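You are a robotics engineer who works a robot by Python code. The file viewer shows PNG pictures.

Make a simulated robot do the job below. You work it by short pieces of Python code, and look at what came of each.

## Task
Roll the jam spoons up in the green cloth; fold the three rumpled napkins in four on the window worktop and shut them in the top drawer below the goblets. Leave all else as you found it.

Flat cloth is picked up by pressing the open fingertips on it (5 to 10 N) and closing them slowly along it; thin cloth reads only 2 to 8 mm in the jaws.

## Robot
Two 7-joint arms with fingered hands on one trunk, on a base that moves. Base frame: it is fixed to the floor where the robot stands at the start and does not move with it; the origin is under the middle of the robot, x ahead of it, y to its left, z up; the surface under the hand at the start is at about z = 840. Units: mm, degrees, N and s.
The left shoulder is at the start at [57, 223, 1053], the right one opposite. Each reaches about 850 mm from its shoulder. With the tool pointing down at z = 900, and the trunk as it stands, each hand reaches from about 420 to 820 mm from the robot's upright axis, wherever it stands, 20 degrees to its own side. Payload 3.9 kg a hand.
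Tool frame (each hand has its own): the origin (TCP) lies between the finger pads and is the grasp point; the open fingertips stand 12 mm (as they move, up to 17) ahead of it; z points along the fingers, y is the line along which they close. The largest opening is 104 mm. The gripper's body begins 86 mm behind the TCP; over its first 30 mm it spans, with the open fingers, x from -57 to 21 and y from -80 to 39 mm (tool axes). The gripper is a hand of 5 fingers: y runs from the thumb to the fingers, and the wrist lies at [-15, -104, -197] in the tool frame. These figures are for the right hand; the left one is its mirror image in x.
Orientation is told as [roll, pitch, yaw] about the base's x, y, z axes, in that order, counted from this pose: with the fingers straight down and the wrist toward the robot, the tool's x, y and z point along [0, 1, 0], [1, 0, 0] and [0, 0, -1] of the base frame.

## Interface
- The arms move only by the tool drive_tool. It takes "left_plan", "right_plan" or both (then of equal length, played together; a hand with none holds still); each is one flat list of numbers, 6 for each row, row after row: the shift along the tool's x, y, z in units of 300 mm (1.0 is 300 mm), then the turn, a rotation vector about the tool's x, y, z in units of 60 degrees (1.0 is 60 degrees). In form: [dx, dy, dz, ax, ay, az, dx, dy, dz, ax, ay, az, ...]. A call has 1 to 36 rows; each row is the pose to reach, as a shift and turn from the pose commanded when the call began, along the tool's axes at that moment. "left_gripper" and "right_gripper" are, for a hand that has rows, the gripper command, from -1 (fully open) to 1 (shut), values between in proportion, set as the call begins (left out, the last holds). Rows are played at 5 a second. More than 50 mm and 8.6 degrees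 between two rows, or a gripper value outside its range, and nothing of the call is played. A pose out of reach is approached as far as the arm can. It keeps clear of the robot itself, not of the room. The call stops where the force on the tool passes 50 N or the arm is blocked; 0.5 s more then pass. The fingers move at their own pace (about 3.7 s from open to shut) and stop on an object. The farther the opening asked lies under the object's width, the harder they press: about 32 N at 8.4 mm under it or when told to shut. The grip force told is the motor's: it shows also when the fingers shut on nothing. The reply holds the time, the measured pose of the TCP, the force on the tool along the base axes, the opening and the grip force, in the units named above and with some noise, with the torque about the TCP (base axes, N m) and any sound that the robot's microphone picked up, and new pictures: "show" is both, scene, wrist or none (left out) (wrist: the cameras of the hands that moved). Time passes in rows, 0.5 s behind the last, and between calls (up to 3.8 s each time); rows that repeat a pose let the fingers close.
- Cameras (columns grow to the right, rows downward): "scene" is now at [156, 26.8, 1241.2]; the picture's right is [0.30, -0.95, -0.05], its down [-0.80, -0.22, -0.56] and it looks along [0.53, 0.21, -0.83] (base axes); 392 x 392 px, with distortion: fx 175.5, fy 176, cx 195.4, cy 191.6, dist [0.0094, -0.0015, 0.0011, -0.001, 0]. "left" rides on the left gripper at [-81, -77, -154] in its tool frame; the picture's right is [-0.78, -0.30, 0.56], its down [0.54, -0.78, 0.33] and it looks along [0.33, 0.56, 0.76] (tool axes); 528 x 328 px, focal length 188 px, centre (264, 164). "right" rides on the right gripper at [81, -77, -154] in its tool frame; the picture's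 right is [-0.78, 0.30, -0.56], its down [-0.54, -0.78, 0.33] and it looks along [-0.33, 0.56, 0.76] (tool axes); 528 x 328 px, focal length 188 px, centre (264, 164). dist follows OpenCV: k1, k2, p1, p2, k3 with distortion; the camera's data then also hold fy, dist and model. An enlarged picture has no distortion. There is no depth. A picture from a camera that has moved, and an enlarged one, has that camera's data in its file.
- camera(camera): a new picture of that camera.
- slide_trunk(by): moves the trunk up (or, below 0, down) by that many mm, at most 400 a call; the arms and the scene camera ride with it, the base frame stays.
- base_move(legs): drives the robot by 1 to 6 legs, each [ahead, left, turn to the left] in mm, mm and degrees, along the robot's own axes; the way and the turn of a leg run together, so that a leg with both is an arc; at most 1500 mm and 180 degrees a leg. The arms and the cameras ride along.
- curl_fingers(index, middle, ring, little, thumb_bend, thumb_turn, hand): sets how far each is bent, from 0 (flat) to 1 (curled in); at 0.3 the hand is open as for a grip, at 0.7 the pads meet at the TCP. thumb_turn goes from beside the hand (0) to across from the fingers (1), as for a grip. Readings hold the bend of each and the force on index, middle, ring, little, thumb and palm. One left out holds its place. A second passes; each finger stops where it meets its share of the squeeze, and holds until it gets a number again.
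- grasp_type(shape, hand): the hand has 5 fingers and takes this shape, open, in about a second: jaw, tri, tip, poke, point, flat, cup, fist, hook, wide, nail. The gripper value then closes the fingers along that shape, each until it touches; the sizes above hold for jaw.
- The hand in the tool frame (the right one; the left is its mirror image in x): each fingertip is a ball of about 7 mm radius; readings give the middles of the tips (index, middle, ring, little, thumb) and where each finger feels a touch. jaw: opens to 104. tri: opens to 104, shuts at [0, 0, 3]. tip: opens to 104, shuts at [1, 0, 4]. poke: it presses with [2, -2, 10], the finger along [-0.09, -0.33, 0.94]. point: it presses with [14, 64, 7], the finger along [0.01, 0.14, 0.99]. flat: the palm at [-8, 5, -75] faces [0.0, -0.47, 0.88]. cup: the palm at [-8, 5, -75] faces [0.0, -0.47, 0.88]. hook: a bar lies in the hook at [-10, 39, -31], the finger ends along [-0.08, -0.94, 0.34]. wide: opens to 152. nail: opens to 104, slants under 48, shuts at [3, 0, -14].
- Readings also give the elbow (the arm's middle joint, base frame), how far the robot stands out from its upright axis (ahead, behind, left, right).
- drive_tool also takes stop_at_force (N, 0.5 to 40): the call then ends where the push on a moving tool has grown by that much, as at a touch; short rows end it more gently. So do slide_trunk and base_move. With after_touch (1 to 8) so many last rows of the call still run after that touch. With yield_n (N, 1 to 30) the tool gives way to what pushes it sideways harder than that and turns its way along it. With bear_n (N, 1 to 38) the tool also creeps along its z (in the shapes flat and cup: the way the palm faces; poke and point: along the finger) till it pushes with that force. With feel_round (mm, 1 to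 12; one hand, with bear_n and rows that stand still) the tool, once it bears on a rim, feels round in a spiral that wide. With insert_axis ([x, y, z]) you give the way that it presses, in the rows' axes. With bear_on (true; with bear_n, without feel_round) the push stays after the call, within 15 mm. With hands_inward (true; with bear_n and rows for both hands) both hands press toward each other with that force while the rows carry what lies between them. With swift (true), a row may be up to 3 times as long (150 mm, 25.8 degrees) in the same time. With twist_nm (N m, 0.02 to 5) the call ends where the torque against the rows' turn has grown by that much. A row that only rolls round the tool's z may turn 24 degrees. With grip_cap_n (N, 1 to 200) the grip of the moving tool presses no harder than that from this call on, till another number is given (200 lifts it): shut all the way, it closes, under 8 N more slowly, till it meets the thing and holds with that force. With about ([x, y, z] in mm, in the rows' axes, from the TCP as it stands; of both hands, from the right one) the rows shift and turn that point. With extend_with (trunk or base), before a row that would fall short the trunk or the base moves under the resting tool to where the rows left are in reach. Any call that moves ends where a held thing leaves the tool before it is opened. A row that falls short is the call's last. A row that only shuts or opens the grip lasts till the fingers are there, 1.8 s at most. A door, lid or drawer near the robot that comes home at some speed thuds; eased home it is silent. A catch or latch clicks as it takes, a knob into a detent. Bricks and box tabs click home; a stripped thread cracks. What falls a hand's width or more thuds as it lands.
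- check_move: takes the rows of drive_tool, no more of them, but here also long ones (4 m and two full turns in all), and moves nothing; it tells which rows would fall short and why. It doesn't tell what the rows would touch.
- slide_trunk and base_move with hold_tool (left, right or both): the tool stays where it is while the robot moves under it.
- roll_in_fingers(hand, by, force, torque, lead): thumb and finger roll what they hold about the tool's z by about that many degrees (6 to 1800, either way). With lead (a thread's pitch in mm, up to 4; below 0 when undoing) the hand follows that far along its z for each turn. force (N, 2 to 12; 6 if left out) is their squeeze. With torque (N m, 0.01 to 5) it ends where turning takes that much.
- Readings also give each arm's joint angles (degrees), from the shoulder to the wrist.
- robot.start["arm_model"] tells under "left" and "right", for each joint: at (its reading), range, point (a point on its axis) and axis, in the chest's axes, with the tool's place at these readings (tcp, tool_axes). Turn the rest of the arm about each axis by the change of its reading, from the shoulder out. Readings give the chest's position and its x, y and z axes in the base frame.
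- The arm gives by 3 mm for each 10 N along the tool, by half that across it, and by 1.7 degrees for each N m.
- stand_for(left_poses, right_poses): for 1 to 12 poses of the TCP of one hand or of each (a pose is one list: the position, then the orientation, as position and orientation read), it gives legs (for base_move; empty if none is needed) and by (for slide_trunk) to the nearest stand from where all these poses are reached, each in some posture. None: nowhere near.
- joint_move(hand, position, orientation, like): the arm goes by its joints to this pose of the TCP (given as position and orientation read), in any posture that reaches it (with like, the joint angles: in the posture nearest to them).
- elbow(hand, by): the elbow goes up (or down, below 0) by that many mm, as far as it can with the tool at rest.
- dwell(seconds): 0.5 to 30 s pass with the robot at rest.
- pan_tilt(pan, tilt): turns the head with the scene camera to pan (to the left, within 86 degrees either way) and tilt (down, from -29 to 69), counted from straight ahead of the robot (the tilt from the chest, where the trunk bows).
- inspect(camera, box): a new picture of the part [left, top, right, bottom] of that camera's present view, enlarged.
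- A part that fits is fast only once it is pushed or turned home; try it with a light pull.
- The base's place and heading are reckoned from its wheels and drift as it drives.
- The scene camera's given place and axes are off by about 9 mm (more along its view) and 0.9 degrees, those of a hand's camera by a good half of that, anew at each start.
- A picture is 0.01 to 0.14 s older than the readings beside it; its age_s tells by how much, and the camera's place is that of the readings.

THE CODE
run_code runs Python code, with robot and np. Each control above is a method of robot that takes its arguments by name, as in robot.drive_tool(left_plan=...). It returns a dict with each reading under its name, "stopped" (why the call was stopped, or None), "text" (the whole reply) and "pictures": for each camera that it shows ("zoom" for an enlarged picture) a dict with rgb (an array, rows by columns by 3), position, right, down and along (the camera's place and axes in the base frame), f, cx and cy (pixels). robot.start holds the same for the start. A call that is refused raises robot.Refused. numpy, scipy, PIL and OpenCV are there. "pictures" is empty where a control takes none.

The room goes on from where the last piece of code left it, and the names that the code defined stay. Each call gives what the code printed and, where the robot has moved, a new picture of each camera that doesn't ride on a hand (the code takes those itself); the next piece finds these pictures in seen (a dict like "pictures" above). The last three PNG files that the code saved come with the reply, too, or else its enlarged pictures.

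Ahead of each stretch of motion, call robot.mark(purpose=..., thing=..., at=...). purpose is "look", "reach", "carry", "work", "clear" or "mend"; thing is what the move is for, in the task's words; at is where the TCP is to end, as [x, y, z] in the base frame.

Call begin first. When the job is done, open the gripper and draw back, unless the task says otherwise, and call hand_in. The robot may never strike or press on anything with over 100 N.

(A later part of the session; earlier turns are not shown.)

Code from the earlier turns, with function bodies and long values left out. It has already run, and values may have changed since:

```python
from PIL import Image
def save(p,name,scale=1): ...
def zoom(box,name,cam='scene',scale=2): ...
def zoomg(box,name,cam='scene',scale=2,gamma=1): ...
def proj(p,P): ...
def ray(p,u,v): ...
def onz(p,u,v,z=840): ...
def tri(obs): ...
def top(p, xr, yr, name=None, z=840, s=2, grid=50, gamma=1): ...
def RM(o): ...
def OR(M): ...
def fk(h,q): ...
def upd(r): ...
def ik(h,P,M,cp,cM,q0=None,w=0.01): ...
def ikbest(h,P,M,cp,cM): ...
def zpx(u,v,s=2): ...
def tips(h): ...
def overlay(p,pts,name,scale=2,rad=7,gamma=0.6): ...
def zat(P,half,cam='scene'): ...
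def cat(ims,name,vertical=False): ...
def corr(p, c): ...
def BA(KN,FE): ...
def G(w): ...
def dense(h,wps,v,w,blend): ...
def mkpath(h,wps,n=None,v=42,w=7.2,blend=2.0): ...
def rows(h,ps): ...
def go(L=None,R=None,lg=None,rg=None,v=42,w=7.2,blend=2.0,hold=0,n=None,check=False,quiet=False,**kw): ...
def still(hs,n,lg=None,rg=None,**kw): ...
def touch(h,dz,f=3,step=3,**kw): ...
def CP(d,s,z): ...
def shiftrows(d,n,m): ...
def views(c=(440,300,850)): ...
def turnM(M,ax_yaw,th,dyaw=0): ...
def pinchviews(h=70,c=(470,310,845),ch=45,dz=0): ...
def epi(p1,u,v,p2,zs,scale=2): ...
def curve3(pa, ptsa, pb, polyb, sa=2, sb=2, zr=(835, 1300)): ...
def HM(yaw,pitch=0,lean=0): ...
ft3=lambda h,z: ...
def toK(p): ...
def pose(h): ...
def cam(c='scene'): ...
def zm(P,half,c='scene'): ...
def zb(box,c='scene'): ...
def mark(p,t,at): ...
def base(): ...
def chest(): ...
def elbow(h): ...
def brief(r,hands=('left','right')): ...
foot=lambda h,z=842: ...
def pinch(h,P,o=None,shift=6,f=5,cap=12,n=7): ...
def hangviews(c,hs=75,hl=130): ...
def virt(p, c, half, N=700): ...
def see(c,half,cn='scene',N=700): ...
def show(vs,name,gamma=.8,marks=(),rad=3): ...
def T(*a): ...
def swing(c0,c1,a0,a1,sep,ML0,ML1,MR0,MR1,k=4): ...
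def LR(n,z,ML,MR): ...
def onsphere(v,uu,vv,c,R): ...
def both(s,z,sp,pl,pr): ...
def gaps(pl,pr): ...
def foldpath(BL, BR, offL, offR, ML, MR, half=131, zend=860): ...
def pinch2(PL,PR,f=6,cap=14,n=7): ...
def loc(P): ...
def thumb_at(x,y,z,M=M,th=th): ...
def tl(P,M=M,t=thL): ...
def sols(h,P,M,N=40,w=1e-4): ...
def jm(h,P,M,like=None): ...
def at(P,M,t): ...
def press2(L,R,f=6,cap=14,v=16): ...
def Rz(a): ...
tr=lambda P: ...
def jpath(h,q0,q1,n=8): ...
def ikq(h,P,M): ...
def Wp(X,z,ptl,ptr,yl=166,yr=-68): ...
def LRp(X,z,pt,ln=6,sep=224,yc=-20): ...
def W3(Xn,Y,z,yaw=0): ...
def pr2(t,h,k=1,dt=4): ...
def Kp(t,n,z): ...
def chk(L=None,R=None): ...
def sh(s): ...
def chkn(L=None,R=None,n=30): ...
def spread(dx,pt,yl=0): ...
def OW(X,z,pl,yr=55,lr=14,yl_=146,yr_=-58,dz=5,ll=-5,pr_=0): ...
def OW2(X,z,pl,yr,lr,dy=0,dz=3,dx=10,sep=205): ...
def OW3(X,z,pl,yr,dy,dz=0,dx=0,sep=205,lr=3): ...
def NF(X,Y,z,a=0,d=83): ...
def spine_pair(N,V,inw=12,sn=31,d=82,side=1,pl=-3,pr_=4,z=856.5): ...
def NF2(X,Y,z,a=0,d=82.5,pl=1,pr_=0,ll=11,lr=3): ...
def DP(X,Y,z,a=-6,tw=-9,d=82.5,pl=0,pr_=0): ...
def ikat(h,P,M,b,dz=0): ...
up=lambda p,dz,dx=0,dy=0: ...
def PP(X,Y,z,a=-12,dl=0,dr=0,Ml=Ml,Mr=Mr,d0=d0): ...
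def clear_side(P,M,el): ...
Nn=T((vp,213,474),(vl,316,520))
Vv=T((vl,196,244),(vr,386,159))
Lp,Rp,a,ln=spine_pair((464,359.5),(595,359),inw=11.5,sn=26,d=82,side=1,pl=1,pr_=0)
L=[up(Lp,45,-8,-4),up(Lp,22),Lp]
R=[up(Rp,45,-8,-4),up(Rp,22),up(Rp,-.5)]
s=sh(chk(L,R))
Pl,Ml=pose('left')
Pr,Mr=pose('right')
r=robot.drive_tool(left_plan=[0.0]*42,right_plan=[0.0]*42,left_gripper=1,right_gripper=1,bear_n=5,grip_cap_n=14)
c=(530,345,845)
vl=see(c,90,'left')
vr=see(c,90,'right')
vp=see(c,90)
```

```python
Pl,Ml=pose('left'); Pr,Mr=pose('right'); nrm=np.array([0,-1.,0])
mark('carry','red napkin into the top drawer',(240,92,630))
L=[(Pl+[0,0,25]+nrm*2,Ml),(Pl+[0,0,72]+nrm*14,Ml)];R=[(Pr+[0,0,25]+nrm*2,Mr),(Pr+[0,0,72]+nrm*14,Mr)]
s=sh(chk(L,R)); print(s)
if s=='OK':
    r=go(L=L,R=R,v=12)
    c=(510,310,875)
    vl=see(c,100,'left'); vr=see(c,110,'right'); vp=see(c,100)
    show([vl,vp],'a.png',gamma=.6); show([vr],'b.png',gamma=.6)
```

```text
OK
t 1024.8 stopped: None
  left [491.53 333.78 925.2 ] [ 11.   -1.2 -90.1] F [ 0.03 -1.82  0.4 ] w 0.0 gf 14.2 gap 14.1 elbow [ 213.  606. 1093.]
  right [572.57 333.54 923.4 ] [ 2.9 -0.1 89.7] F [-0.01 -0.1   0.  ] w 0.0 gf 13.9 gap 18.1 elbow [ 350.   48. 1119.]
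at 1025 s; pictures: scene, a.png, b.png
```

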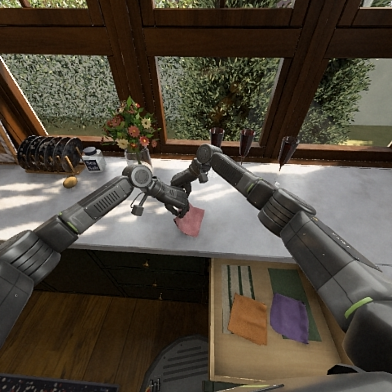

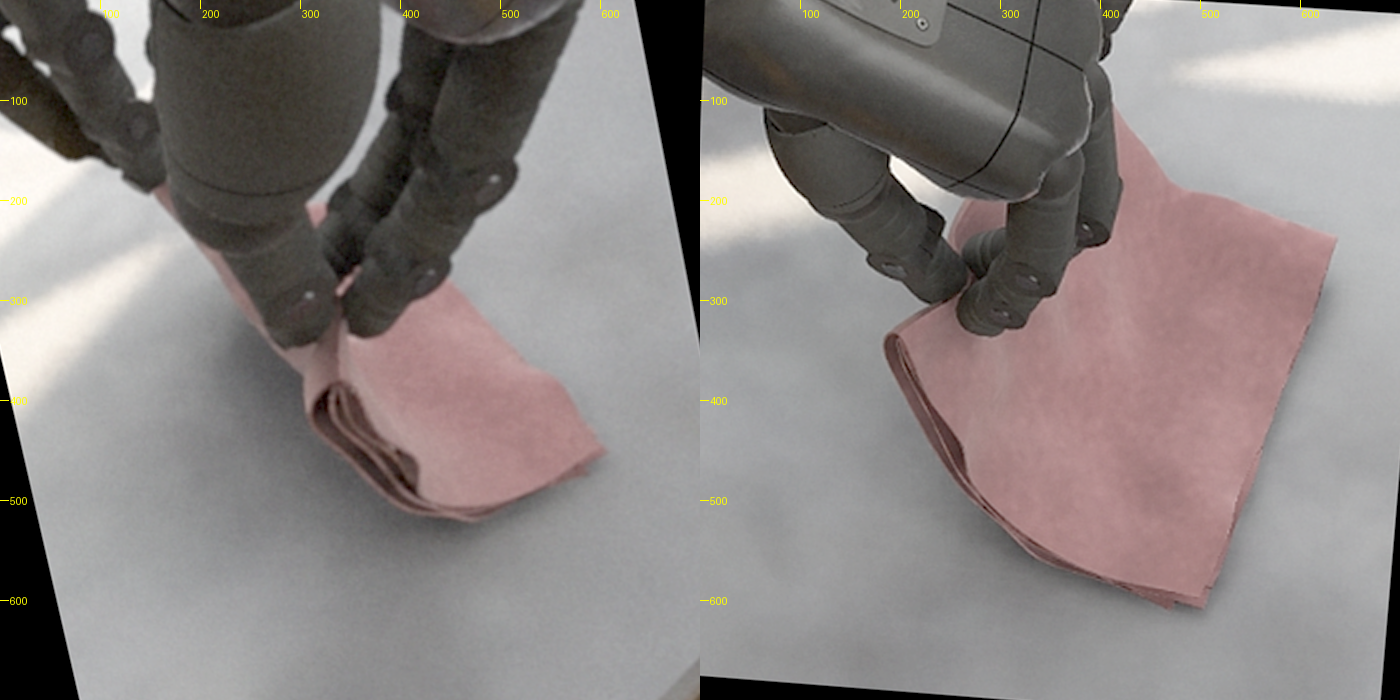

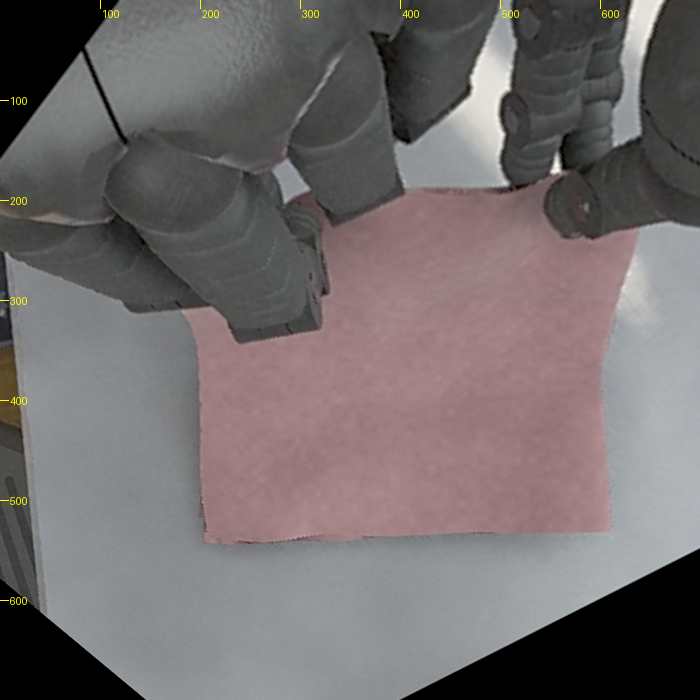

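```python
Pl,Ml=pose('left'); Pr,Mr=pose('right'); d0=Pr-Pl
L=[(Pl+[-8,-36,82],Ml)];R=[(Pr+[-8,-36,82],Mr)]
s=sh(chk(L,R)); print(s)
def RP(X,Y,z,a=-13,Ml=Ml,Mr=Mr,d0=d0):
    Q=Rz(a); return (np.array([X,Y,z+2.]),Q@Ml),(np.array([X,Y,z+2.])+Q@d0,Q@Mr)
if s=='OK':
    r=go(L=L,R=R,v=14)
    c=(pose('left')[0]+pose('right')[0])/2-[0,0,80]
    vl=see(c,110,'left'); vr=see(c,110,'right'); vp=see(c,110)
    show([vl,vp],'a.png',gamma=.6); show([vr],'b.png',gamma=.6)
```

```text
OK
t 1027.8 stopped: None
  left [ 483.07  297.72 1006.9 ] [ 11.   -1.2 -90.2] F [-0.07 -1.81  0.4 ] w 0.0 gf 14.3 gap 14.1 elbow [ 234.  597. 1131.]
  right [ 564.22  297.57 1005.3 ] [ 2.9 -0.2 89.7] F [ 0.08 -0.11 -0.1 ] w 0.0 gf 13.8 gap 18.1 elbow [ 358.    1. 1146.]
at 1028 s; pictures: scene, a.png, b.png
```

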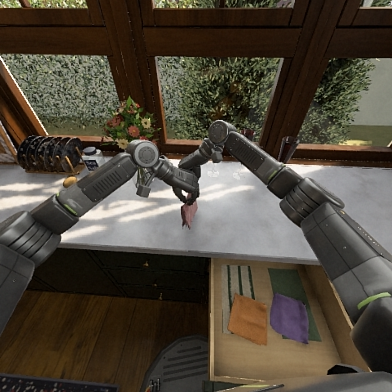

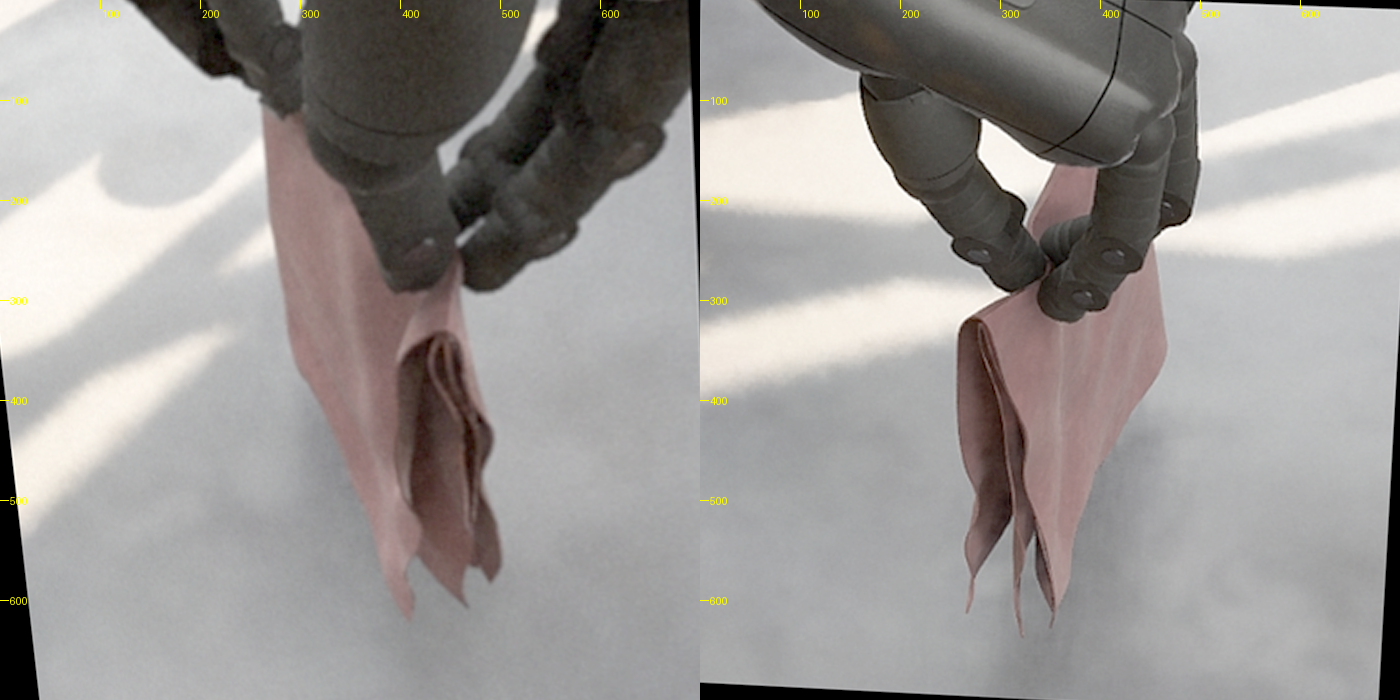

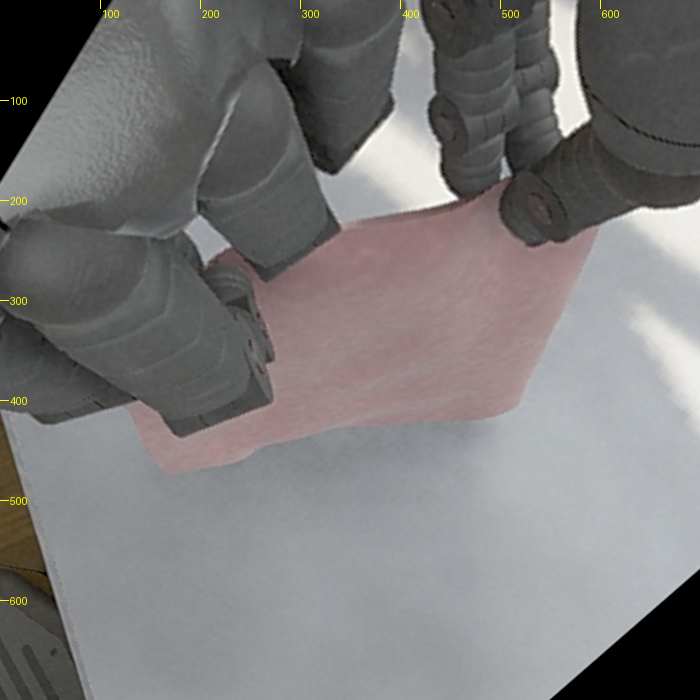

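```python
for a_,b_ in [((268,614),(410,622)),((322,637),(467,606)),((352,627),(492,583))]: print(T((vp,*a_),(vl,*b_)))
r=robot.base_move(legs=[[-120,-157,-13]]); brief(r); print(base())
W=[RP(270,-60,1000),RP(225,-120,900),RP(215,-138,775)]
W1=[RP(215,-134,750),RP(219,-112,734),RP(228,-62,724)]
s=sh(chk([w[0] for w in W+W1],[w[1] for w in W+W1])); print(s)
if s=='OK':
    r=go(L=[w[0] for w in W],R=[w[1] for w in W],v=20)
c=(pose('left')[0]+pose('right')[0])/2-[0,0,110]
vl=see(c,120,'left'); vr=see(c,120,'right'); vp=see(c,120)
show([vl,vp],'a.png',gamma=.6); show([vr],'b.png',gamma=.6)
```

```text
(array([455.38, 314.92, 875.96]), array([0., 0.]))
(array([450.69, 296.78, 874.5 ]), array([0.8, 0.8]))
(array([451.32, 287.61, 880.52]), array([0.7, 0.7]))
t 1031.2 stopped: None
  left [ 373.8    18.39 1006.3 ] [  11.    -1.2 -103.2] F [-0.23 -1.58  0.5 ] w 0.0 gf 13.9 gap 14.1 elbow [ 199.  367. 1131.]
  right [ 452.81   -0.35 1005.1 ] [ 3.   0.  76.7] F [ 0.08 -0.11  0.2 ] w 0.0 gf 14.5 gap 18.1 elbow [ 185. -242. 1146.]
[-126.47   75.18   -1.4 ]
OK
t 1036.9 stopped: None
  left [ 214.86 -138.57  777.7 ] [  11.    -1.2 -103.2] F [-0.38 -1.87  0.6 ] w 0.0 gf 13.4 gap 14.1 elbow [ 140.  264. 1014.]
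  right [ 293.42 -156.95  775.4 ] [ 2.7 -0.1 76.7] F [ 0.18 -0.13  0.4 ] w 0.0 gf 13.5 gap 18.1 elbow [  24. -384. 1049.]
at 1037 s; pictures: scene, a.png, b.png
```

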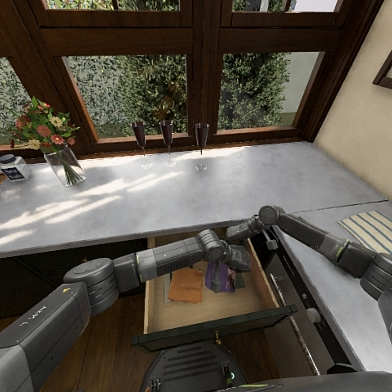

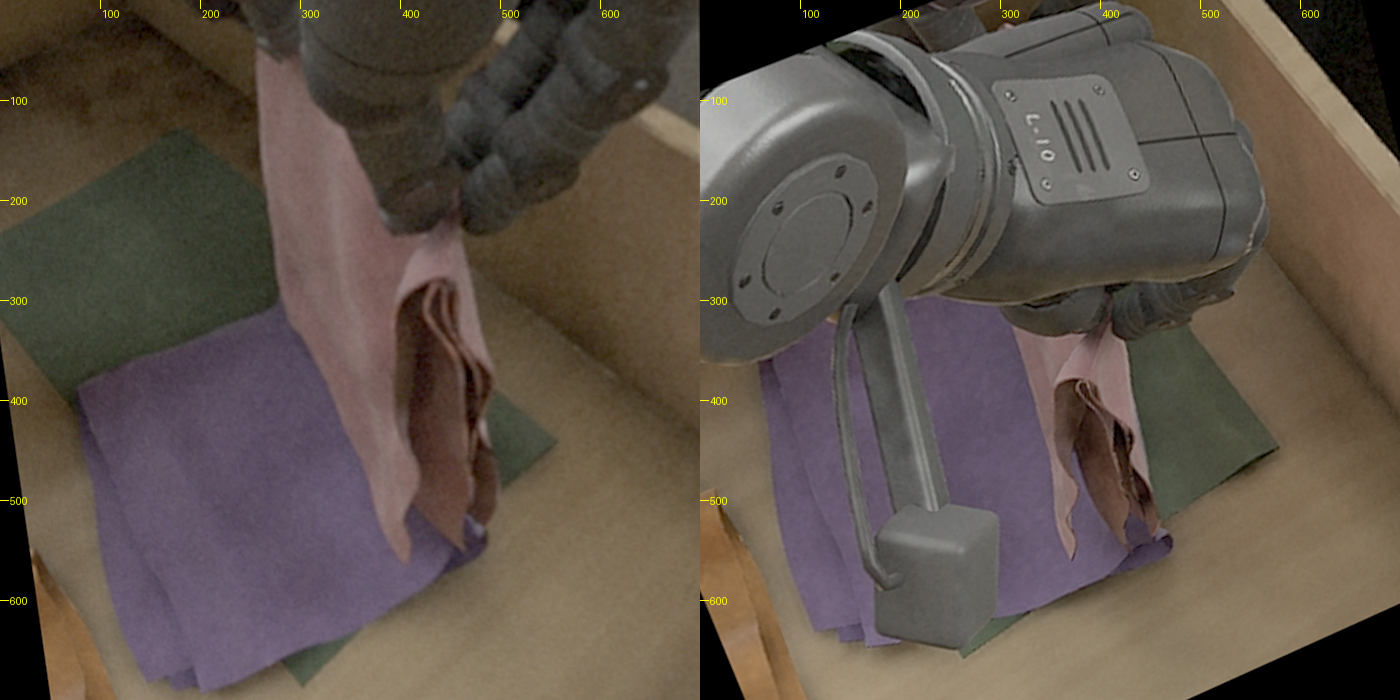

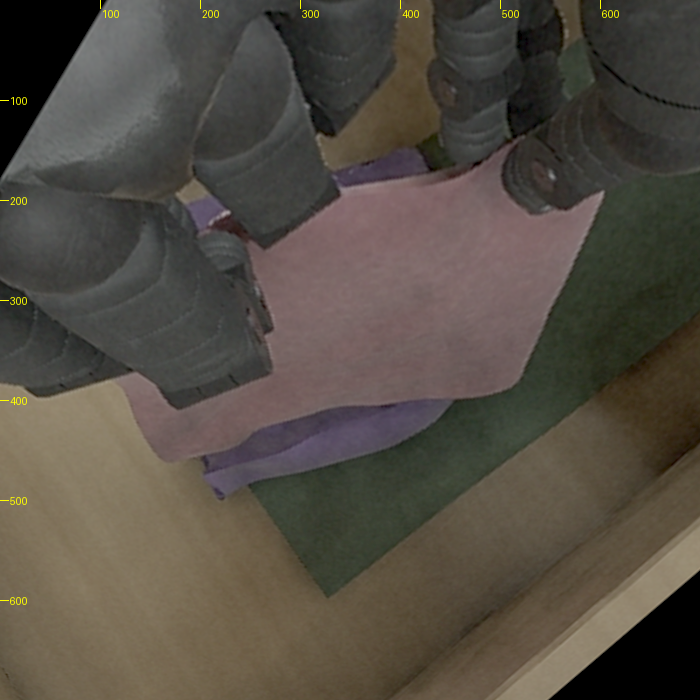

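```python
W1=[RP(220,-136,752),RP(225,-114,734),RP(234,-62,720)]
s=sh(chk([w[0] for w in W1],[w[1] for w in W1])); print(s)
if s=='OK':
    r=go(L=[w[0] for w in W1],R=[w[1] for w in W1],v=14)
c=np.array([245,-85,635.])
vl=see(c,100,'left'); vr=see(c,120,'right'); vp=see(c,100)
show([vl,vp],'a.png',gamma=.55); show([vr],'b.png',gamma=.55)
```

```text
OK
t 1039.2 stopped: None
  left [234.47 -61.92 722.2 ] [  11.    -1.2 -103.2] F [-0.49 -1.95  0.4 ] w 0.0 gf 13.7 gap 14.1 elbow [ 130.  322. 1000.]
  right [312.62 -80.33 720.1 ] [ 2.9 -0.2 76.7] F [ 0.18 -0.13  0.3 ] w 0.0 gf 14.2 gap 18.1 elbow [  56. -323. 1009.]
at 1039 s; pictures: scene, a.png, b.png
```

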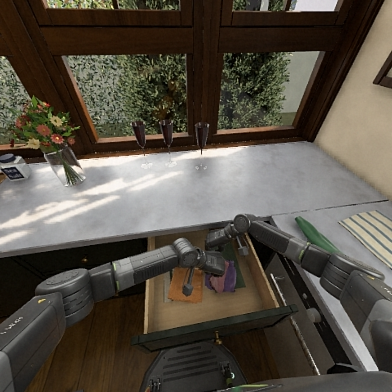

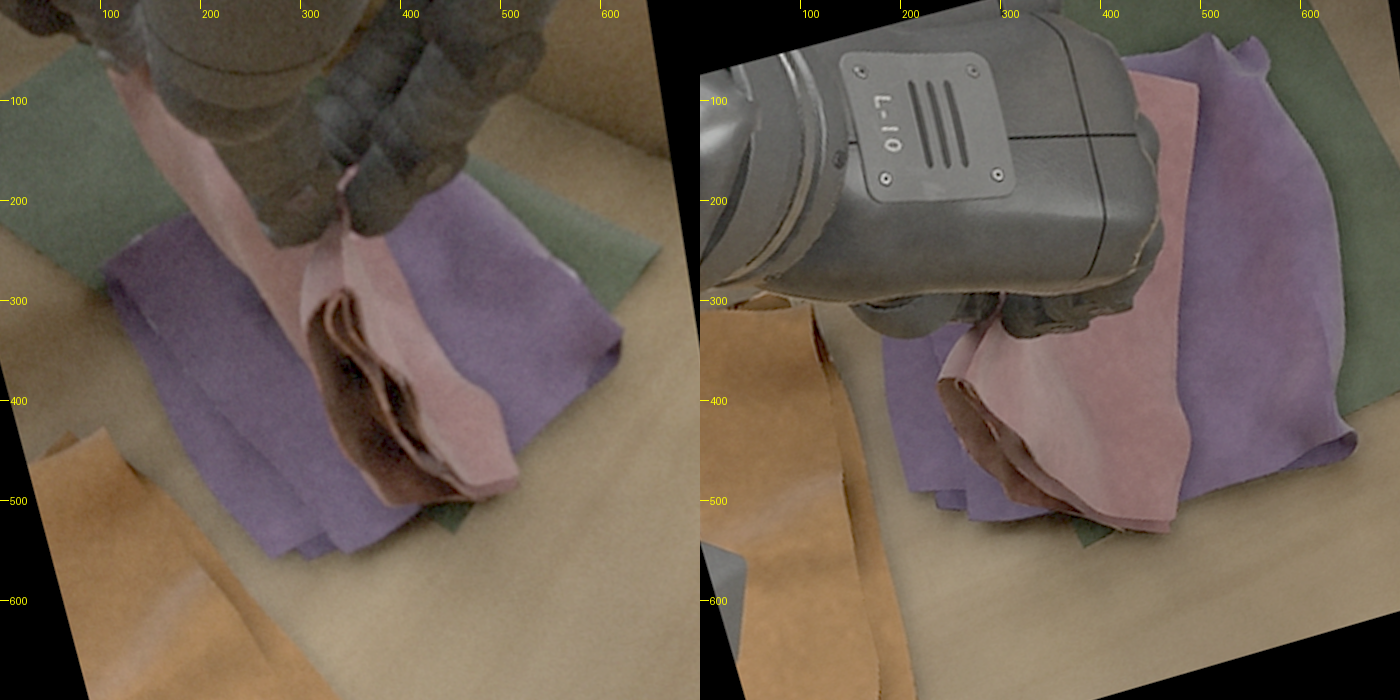

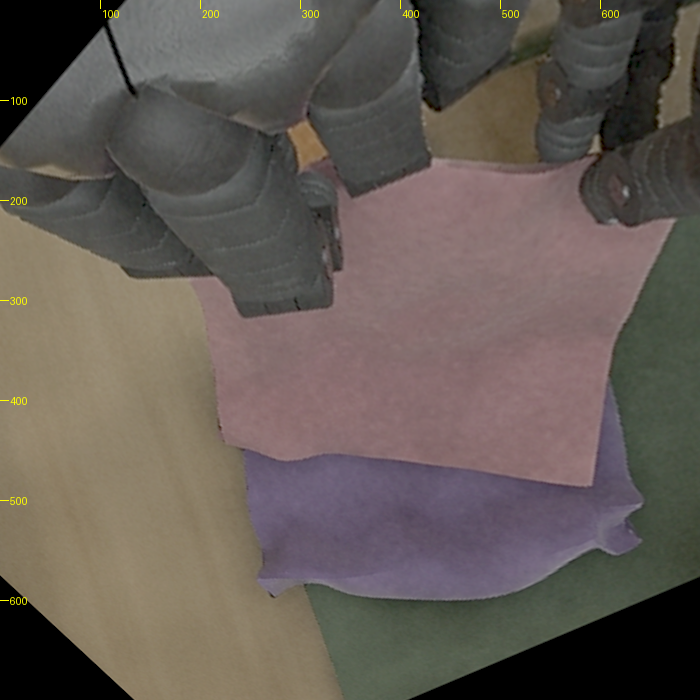

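```python
W=[RP(240,-25,698),RP(246,12,668),RP(250,42,641),RP(252,52,630)]
rel=[RP(253,59,629)]
u1=[RP(253,62,658),RP(250,55,725)]
s=sh(chk([w[0] for w in W+rel+u1],[w[1] for w in W+rel+u1])); print(s)
print(W[-1][1][0]+W[-1][1][1]@np.array([-15,-104,-197.]))
if s=='OK':
    r=go(L=[w[0] for w in W],R=[w[1] for w in W],v=14)
    mark('clear','red napkin in the top drawer',u1[-1][0][0])
    r=go(L=[w[0] for w in rel],R=[w[1] for w in rel],lg=G(20),rg=G(20),n=5)
    if min(np.linalg.norm(tips(h)[0]-tips(h)[4]) for h in('left','right'))>28:
        r=go(L=[w[0] for w in u1],R=[w[1] for w in u1],v=20)
c=np.array([262,-10,608.])
vl=see(c,130,'left'); vr=see(c,130,'right'); vp=see(c,190)
show([vl,vp],'a.png',gamma=.55); show([vr],'b.png',gamma=.55)
```

```text
OK
[331.18 -73.75 826.01]
t 1043.2 stopped: None
  left [251.31  52.15 631.  ] [  11.    -1.2 -103.2] F [ 0.4  -2.08  0.6 ] w 0.0 gf 13.8 gap 14.1 elbow [ 95. 373. 977.]
  right [331.02  33.3  629.8 ] [ 2.9 -0.2 76.7] F [-0.68  0.2   0.2 ] w 0.0 gf 13.9 gap 18.1 elbow [  93. -190.  978.]
t 1044.7 stopped: None
  left [252.67  59.93 630.9 ] [  10.9   -1.2 -102.7] F [-0.64 -1.62  0.6 ] w 22.1 gf 0.1 gap 36.4 elbow [ 92. 379. 977.]
  right [332.34  40.18 629.4 ] [ 2.9 -0.2 76.7] F [ 0.28 -0.14  0.2 ] w 21.1 gf 0.0 gap 36.4 elbow [  95. -182.  978.]
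t 1047.1 stopped: None
  left [250.04  54.46 727.  ] [  11.    -1.2 -103.2] F [-0.66 -1.72  0.5 ] w 22.1 gf 0.1 gap 36.4 elbow [ 115.  419. 1016.]
  right [325.16  36.79 723.  ] [ 2.5  0.5 77. ] F [-7.65  0.22 -2.7 ] w 21.1 gf 0.0 gap 36.4 elbow [  97. -253. 1001.]
  >> right_touch: [-, -, -, [-55.0, 20.5, -81.1], -]
at 1047 s; pictures: scene, a.png, b.png
```

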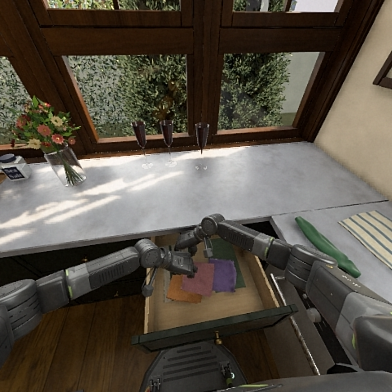

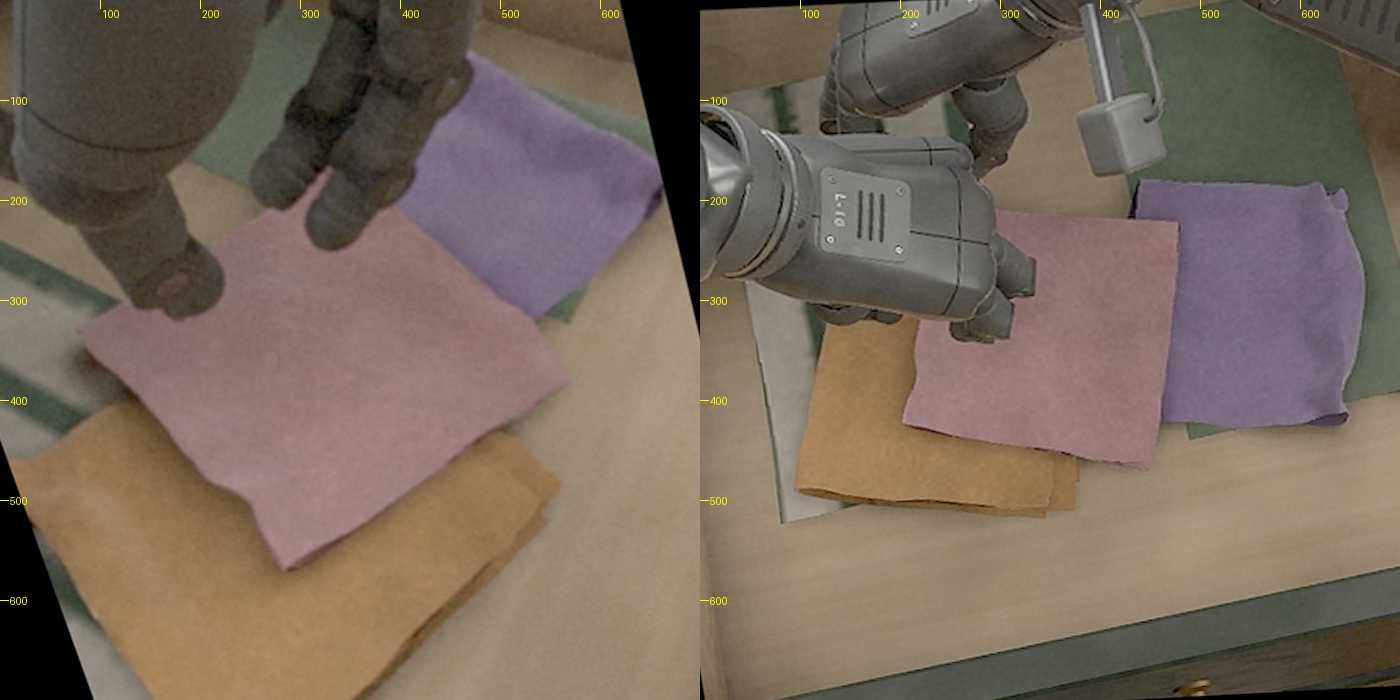

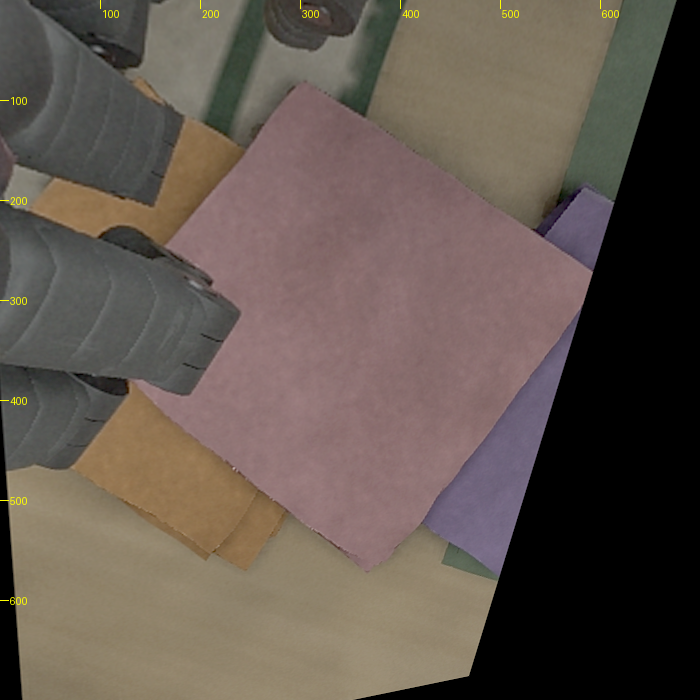

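```python
Pl,Ml=pose('left'); Pr,Mr=pose('right')
L=[(Pl+[-25,4,0],Ml),(np.array([215,75,800.]),Ml),(np.array([190,150,885.]),HM(-95,0,18))]
R=[(Pr+[-23,0,0],Mr),(np.array([296,20,800.]),Mr),(np.array([285,-120,930.]),HM(65,0,3))]
s=sh(chk(L,R)); print(s)
if s=='OK':
    mark('clear','napkins in the top drawer',L[-1][0])
    r=go(L=[L[0]],R=[R[0]],n=2,quiet=True)
    r=go(L=L[1:],R=R[1:],v=30)
vp=see((262,-20,608),210)
show([vp],'a.png',gamma=.55)
top(vp,(130,400),(-230,170),'b.png',z=607,s=3,gamma=.6)
```

```text
OK
t 1050.8 stopped: None
  left [189.5  149.72 884.6 ] [ 18.2   0.  -95.1] F [-0.55 -1.64  0.3 ] w 22.1 gf 0.0 gap 36.4 elbow [  60.  547. 1091.]
  right [ 285.43 -120.69  929.6 ] [ 3.3  0.  65.1] F [ 0.28 -0.14  0.2 ] w 21.1 gf 0.1 gap 36.4 elbow [  28. -414. 1102.]
at 1051 s; pictures: scene, a.png, b.png
```

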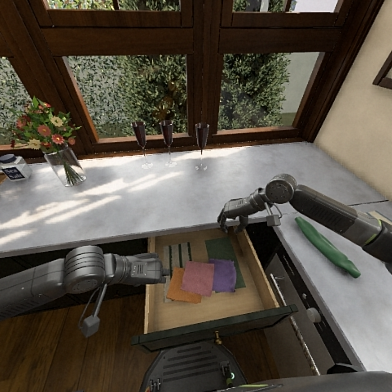

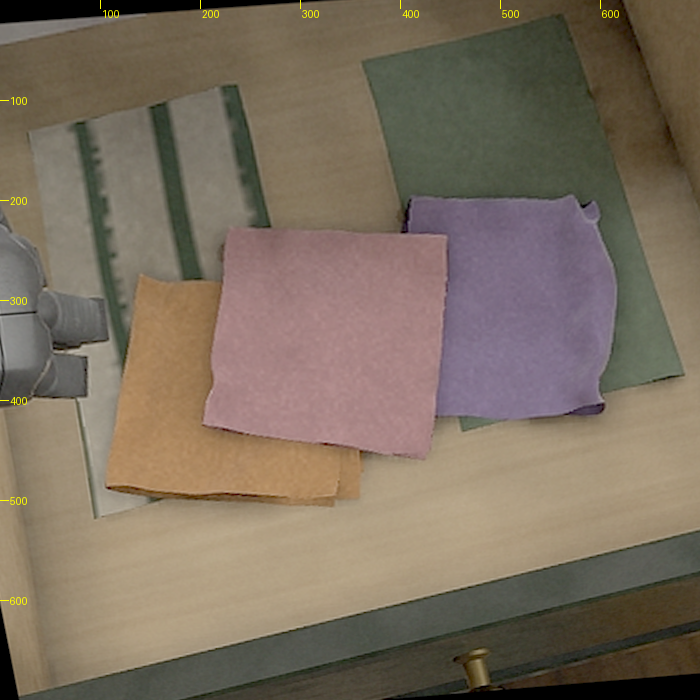

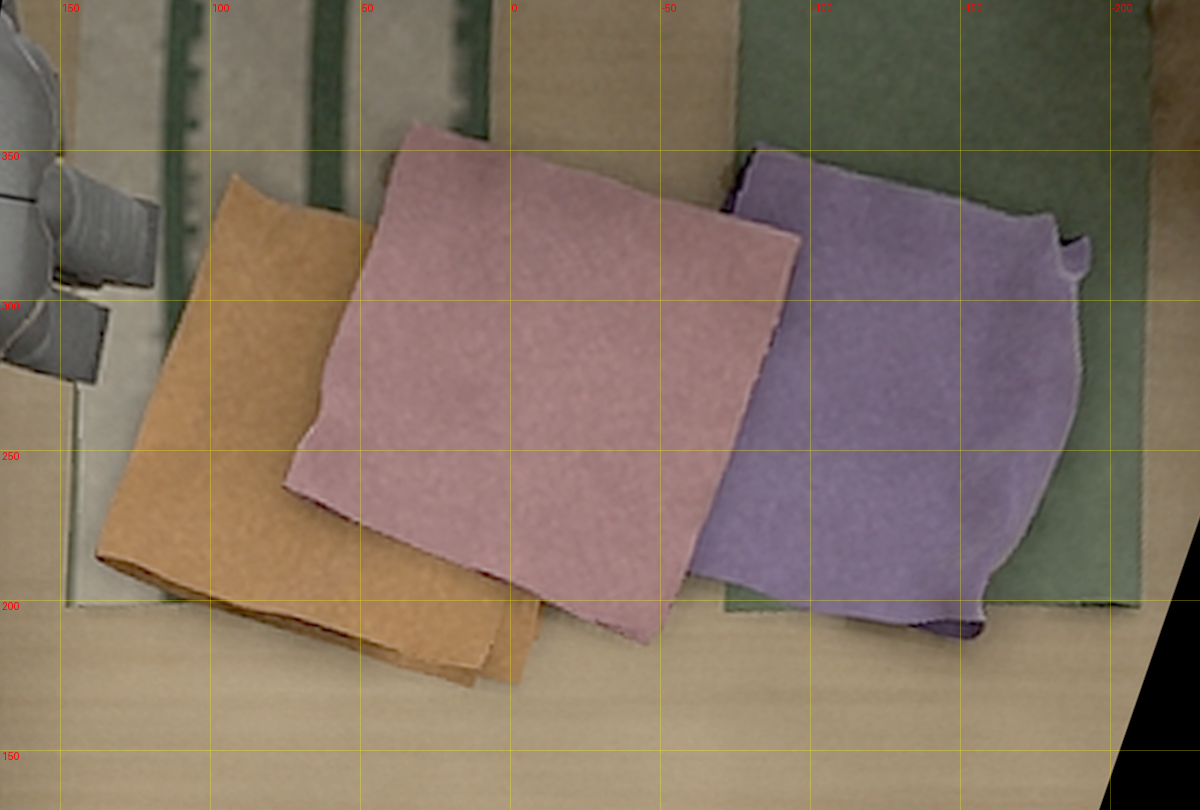

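```python
for Y,ln_ in [(150,60),(150,45),(100,55)]:
    Mp=HM(-90,0,ln_)
    L=[(np.array([90,Y+10,880.]),HM(-92,0,ln_-20)),(np.array([12,Y,835.]),HM(-90,0,ln_-5)),(np.array([15,Y,745.]),Mp),(np.array([407,Y,745.]),Mp)]
    print(Y,ln_,chkn(L,None,36)[:600]); print()
pl=cam('left'); Image.fromarray(pl['rgb']).resize((1056,656)).save('a.png')
vp=see((50,60,720),240); show([vp],'b.png',gamma=.5)
```

```text
150 60 36 rows; left hand would fall short: row 9, 10, 11 (row 9: joint 4 at its end (1 is at the shoulder); short by 8.0 mm and 2.0 degrees; another posture of the arm reaches the last pose; with extend_with the robot looks for a place from which the rows are in reach)

150 45 36 rows; every row is in reach

100 55 36 rows; left hand would fall short: row 15, 16, 17, 18 (row 15: the arm would meet the robot's body; short by 9.0 mm and 2.0 degrees; another posture of the arm reaches the last pose; with extend_with the robot looks for a place from which the rows are in reach)
at 1051 s; pictures: scene, a.png, b.png
```

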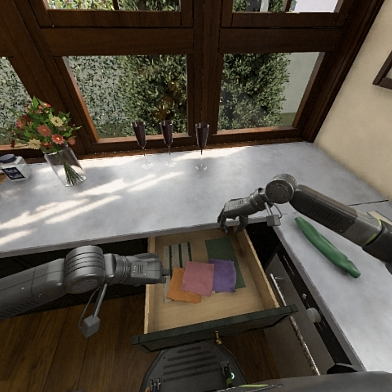

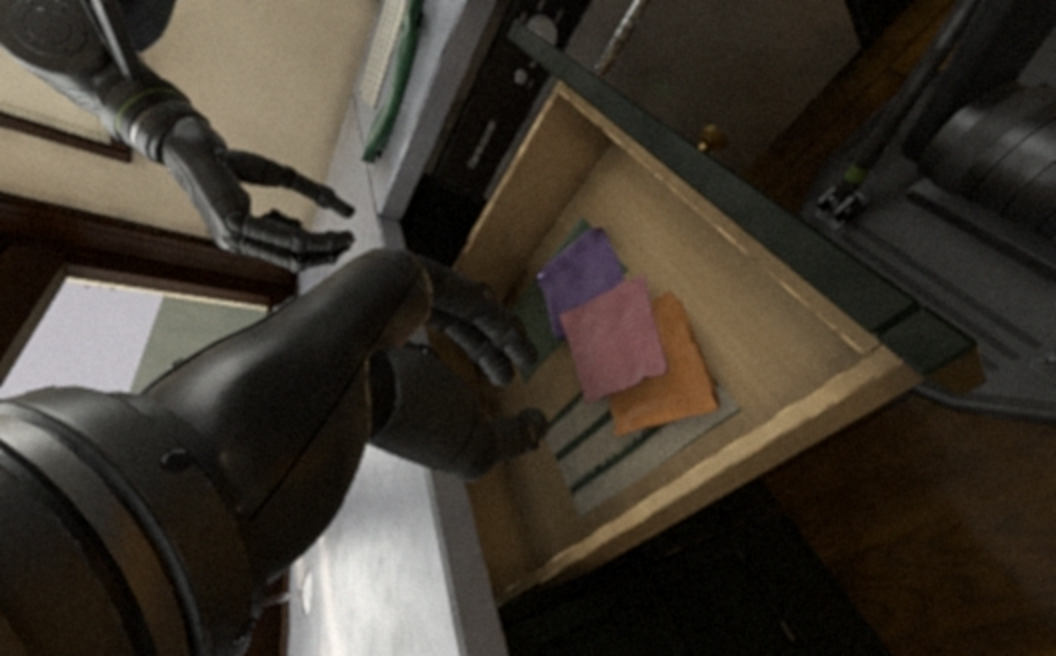

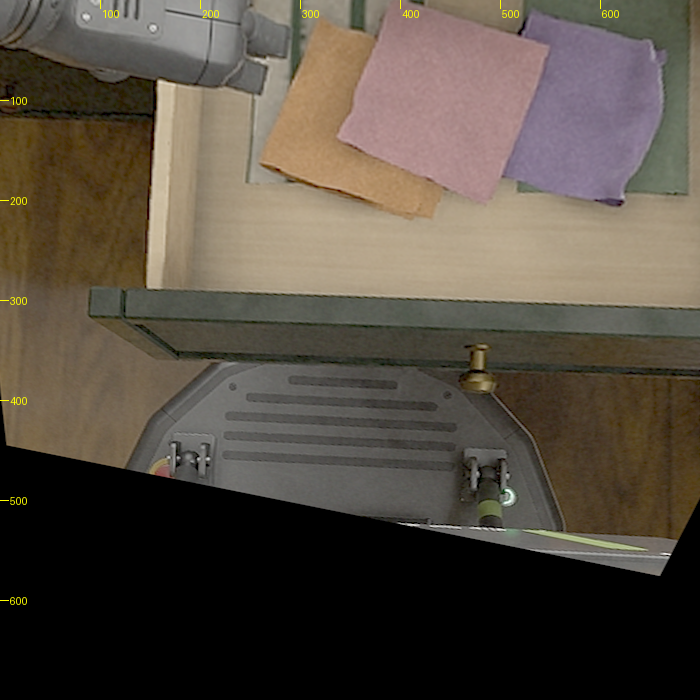

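```python
Y=145
L=[(np.array([90,Y+15,880.]),HM(-92,0,25)),(np.array([12,Y+5,835.]),HM(-90,0,40)),(np.array([14,Y+3,760.]),HM(-90,0,48)),(np.array([28,Y,722.]),HM(-90,0,52))]
L2=[(np.array([160,Y,720.]),HM(-90,0,60)),(np.array([410,Y,720.]),HM(-90,0,60))]
s=chkn(L+L2,None,36); print(s)
if 'every row' in s:
    mark('reach','top drawer front',L[-1][0])
    r=go(L=L,lg=1,v=26,grip_cap_n=14)
    print(tips('left'))
    vl=see((60,135,720),110,'left'); vp=see((50,120,740),170); show([vl,vp],'a.png',gamma=.5)
```

```text
36 rows; every row is in reach
t 1052.1 stopped: None
  left [120.98 156.61 880.9 ] [ 22.9   0.  -92.8] F [-1.15 -1.65  0.4 ] w 0.0 gf 5.3 gap 13.4 elbow [  16.  564. 1075.]
  >> left hand out of reach, approached as far as the arm can: row 4 (row 4: joint 4 at its end (1 is at the shoulder); short by 8.0 mm and 1.0 degrees)
[[114.41 152.72 873.87]
 [129.96 152.26 880.22]
 [122.58 163.84 942.44]
 [131.05 164.42 952.29]
 [122.58 162.84 877.32]]
at 1052 s; pictures: scene, a.png
```

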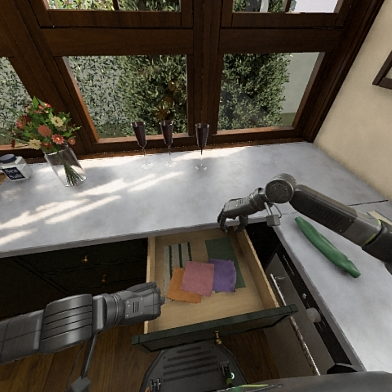

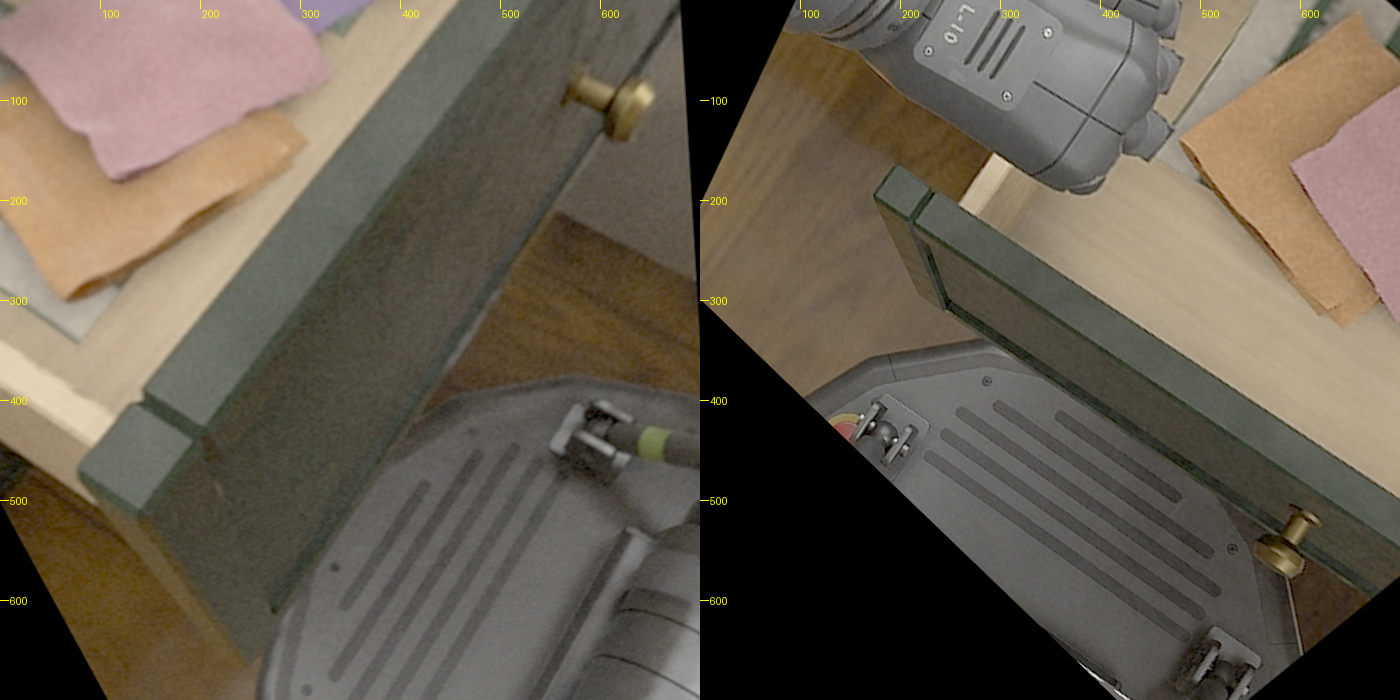

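```python
mark('reach','top drawer front',(28,145,722))
r=robot.base_move(legs=[[-105,0,0]]); brief(r); print(base())
L=[(np.array([12,Y+8,820.]),HM(-91,0,36)),(np.array([14,Y+3,760.]),HM(-90,0,48)),(np.array([28,Y,722.]),HM(-90,0,55))]
L2=[(np.array([160,Y,720.]),HM(-90,0,60)),(np.array([410,Y,720.]),HM(-90,0,60))]
s=chkn(L+L2,None,36); s2=chk(L,None); print(s,s2)
if 'every row' in s and 'every row' in s2:
    r=go(L=L,v=24)
    print(tips('left'))
vl=see((60,135,720),110,'left'); vp=see((50,120,740),170); show([vl,vp],'a.png',gamma=.5)
```

```text
t 1054.0 stopped: None
  left [ 19.77 159.22 880.8 ] [ 22.8   0.  -92.8] F [-0.67 -1.82  0.7 ] w 0.0 gf 2.9 gap 13.4 elbow [ -85.  566. 1075.]
  right [ 183.68 -117.69  929.9 ] [ 3.2  0.1 65.1] F [ 0.47 -0.27  0.3 ] w 21.1 gf 0.1 gap 36.4 elbow [ -74. -411. 1102.]
[-228.4   77.7   -1.4]
36 rows; every row is in reach 7 rows; every row is in reach
t 1057.0 stopped: None
  left [ 28.46 145.5  722.3 ] [ 55.    0.1 -89.9] F [-0.63 -1.52  0.3 ] w 0.0 gf 3.1 gap 13.4 elbow [-219.  510.  971.]
[[ 26.81 141.32 712.95]
 [ 36.4  142.71 728.22]
 [ -7.55 150.74 777.42]
 [ -5.8  151.92 790.73]
 [ 29.77 151.01 721.75]]
at 1057 s; pictures: scene, a.png
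```

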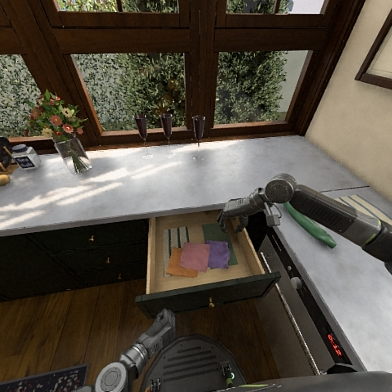

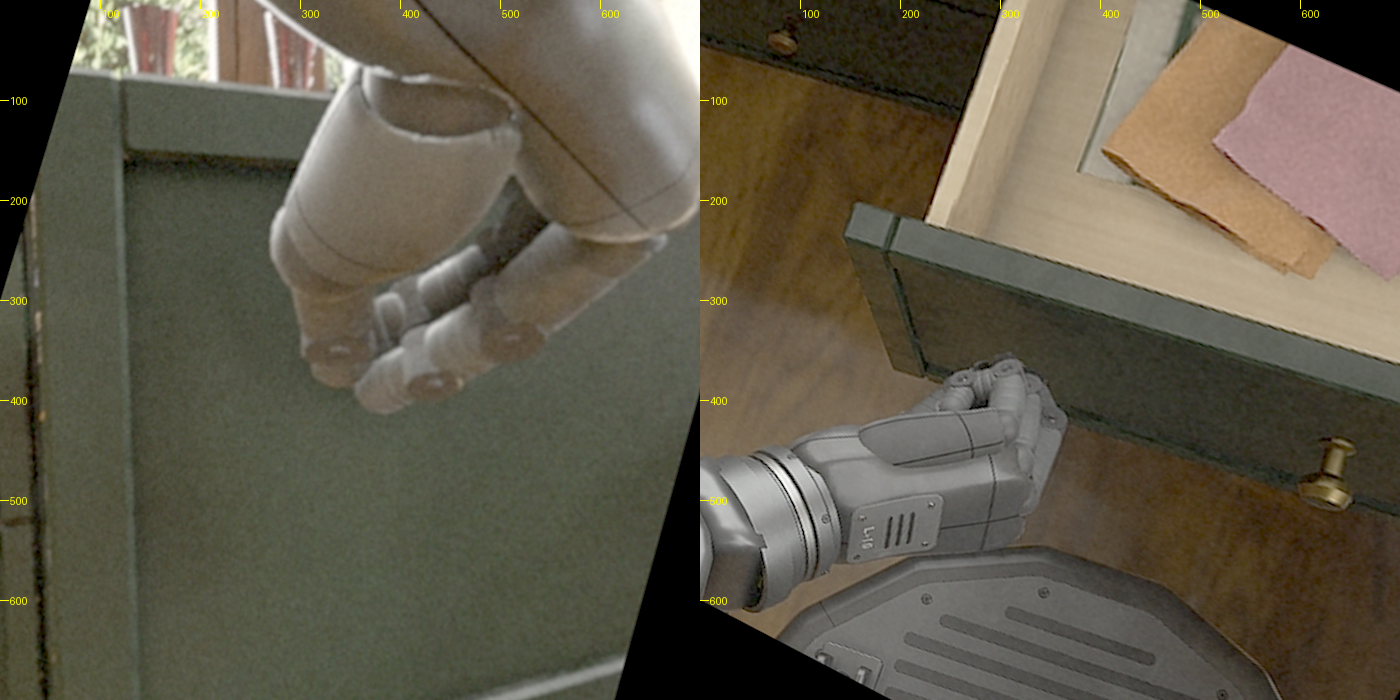

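```python
st=np.array([5,5,5,6,8,11,15,19,22,24,24,24,24,24,24,22,20,18,15,12,10,8,6.]); xs=28.5+np.cumsum(st)*(380-28.5)/st.sum()
ps=[(np.array([x,145,721.]),HM(-90,0,55+5*min(1,(x-28)/150))) for x in xs]
a=dict(left_plan=rows('left',ps)); c=robot.check_move(**a)['text']; print(c[:200])
if 'every row' in c:
    mark('work','shut the top drawer',(405,145,721))
    r=robot.drive_tool(**a); brief(r,['left']); print(tips('left'))
vl=see((400,135,740),130,'left'); vp=see((400,20,740),300); show([vl,vp],'a.png',gamma=.5)
```

```text
every row is in reach
left fingertips at the last pose, as now bent (base frame): [[-194.0, 354.0, 711.0], [-197.0, 362.0, 727.0], [-198.0, 314.0, 773.0], [-199.0, 314.0, 786.0], [-204.0, 355.0, 720.0
t 1062.0 stopped: None
  left [373.57 140.74 719.2 ] [ 59.8  -0.4 -90.6] F [-13.26  -4.92  -1.9 ] w 0.0 gf 3.2 gap 12.8 elbow [-21. 384. 970.]
  >> left_touch: [-, [11.3, -2.2, 9.1], -, -, -]
[[372.65 136.48 709.78]
 [379.13 139.02 725.22]
 [333.15 146.92 771.07]
 [333.79 148.21 784.47]
 [375.47 146.6  717.16]]
at 1062 s; pictures: scene, a.png
```

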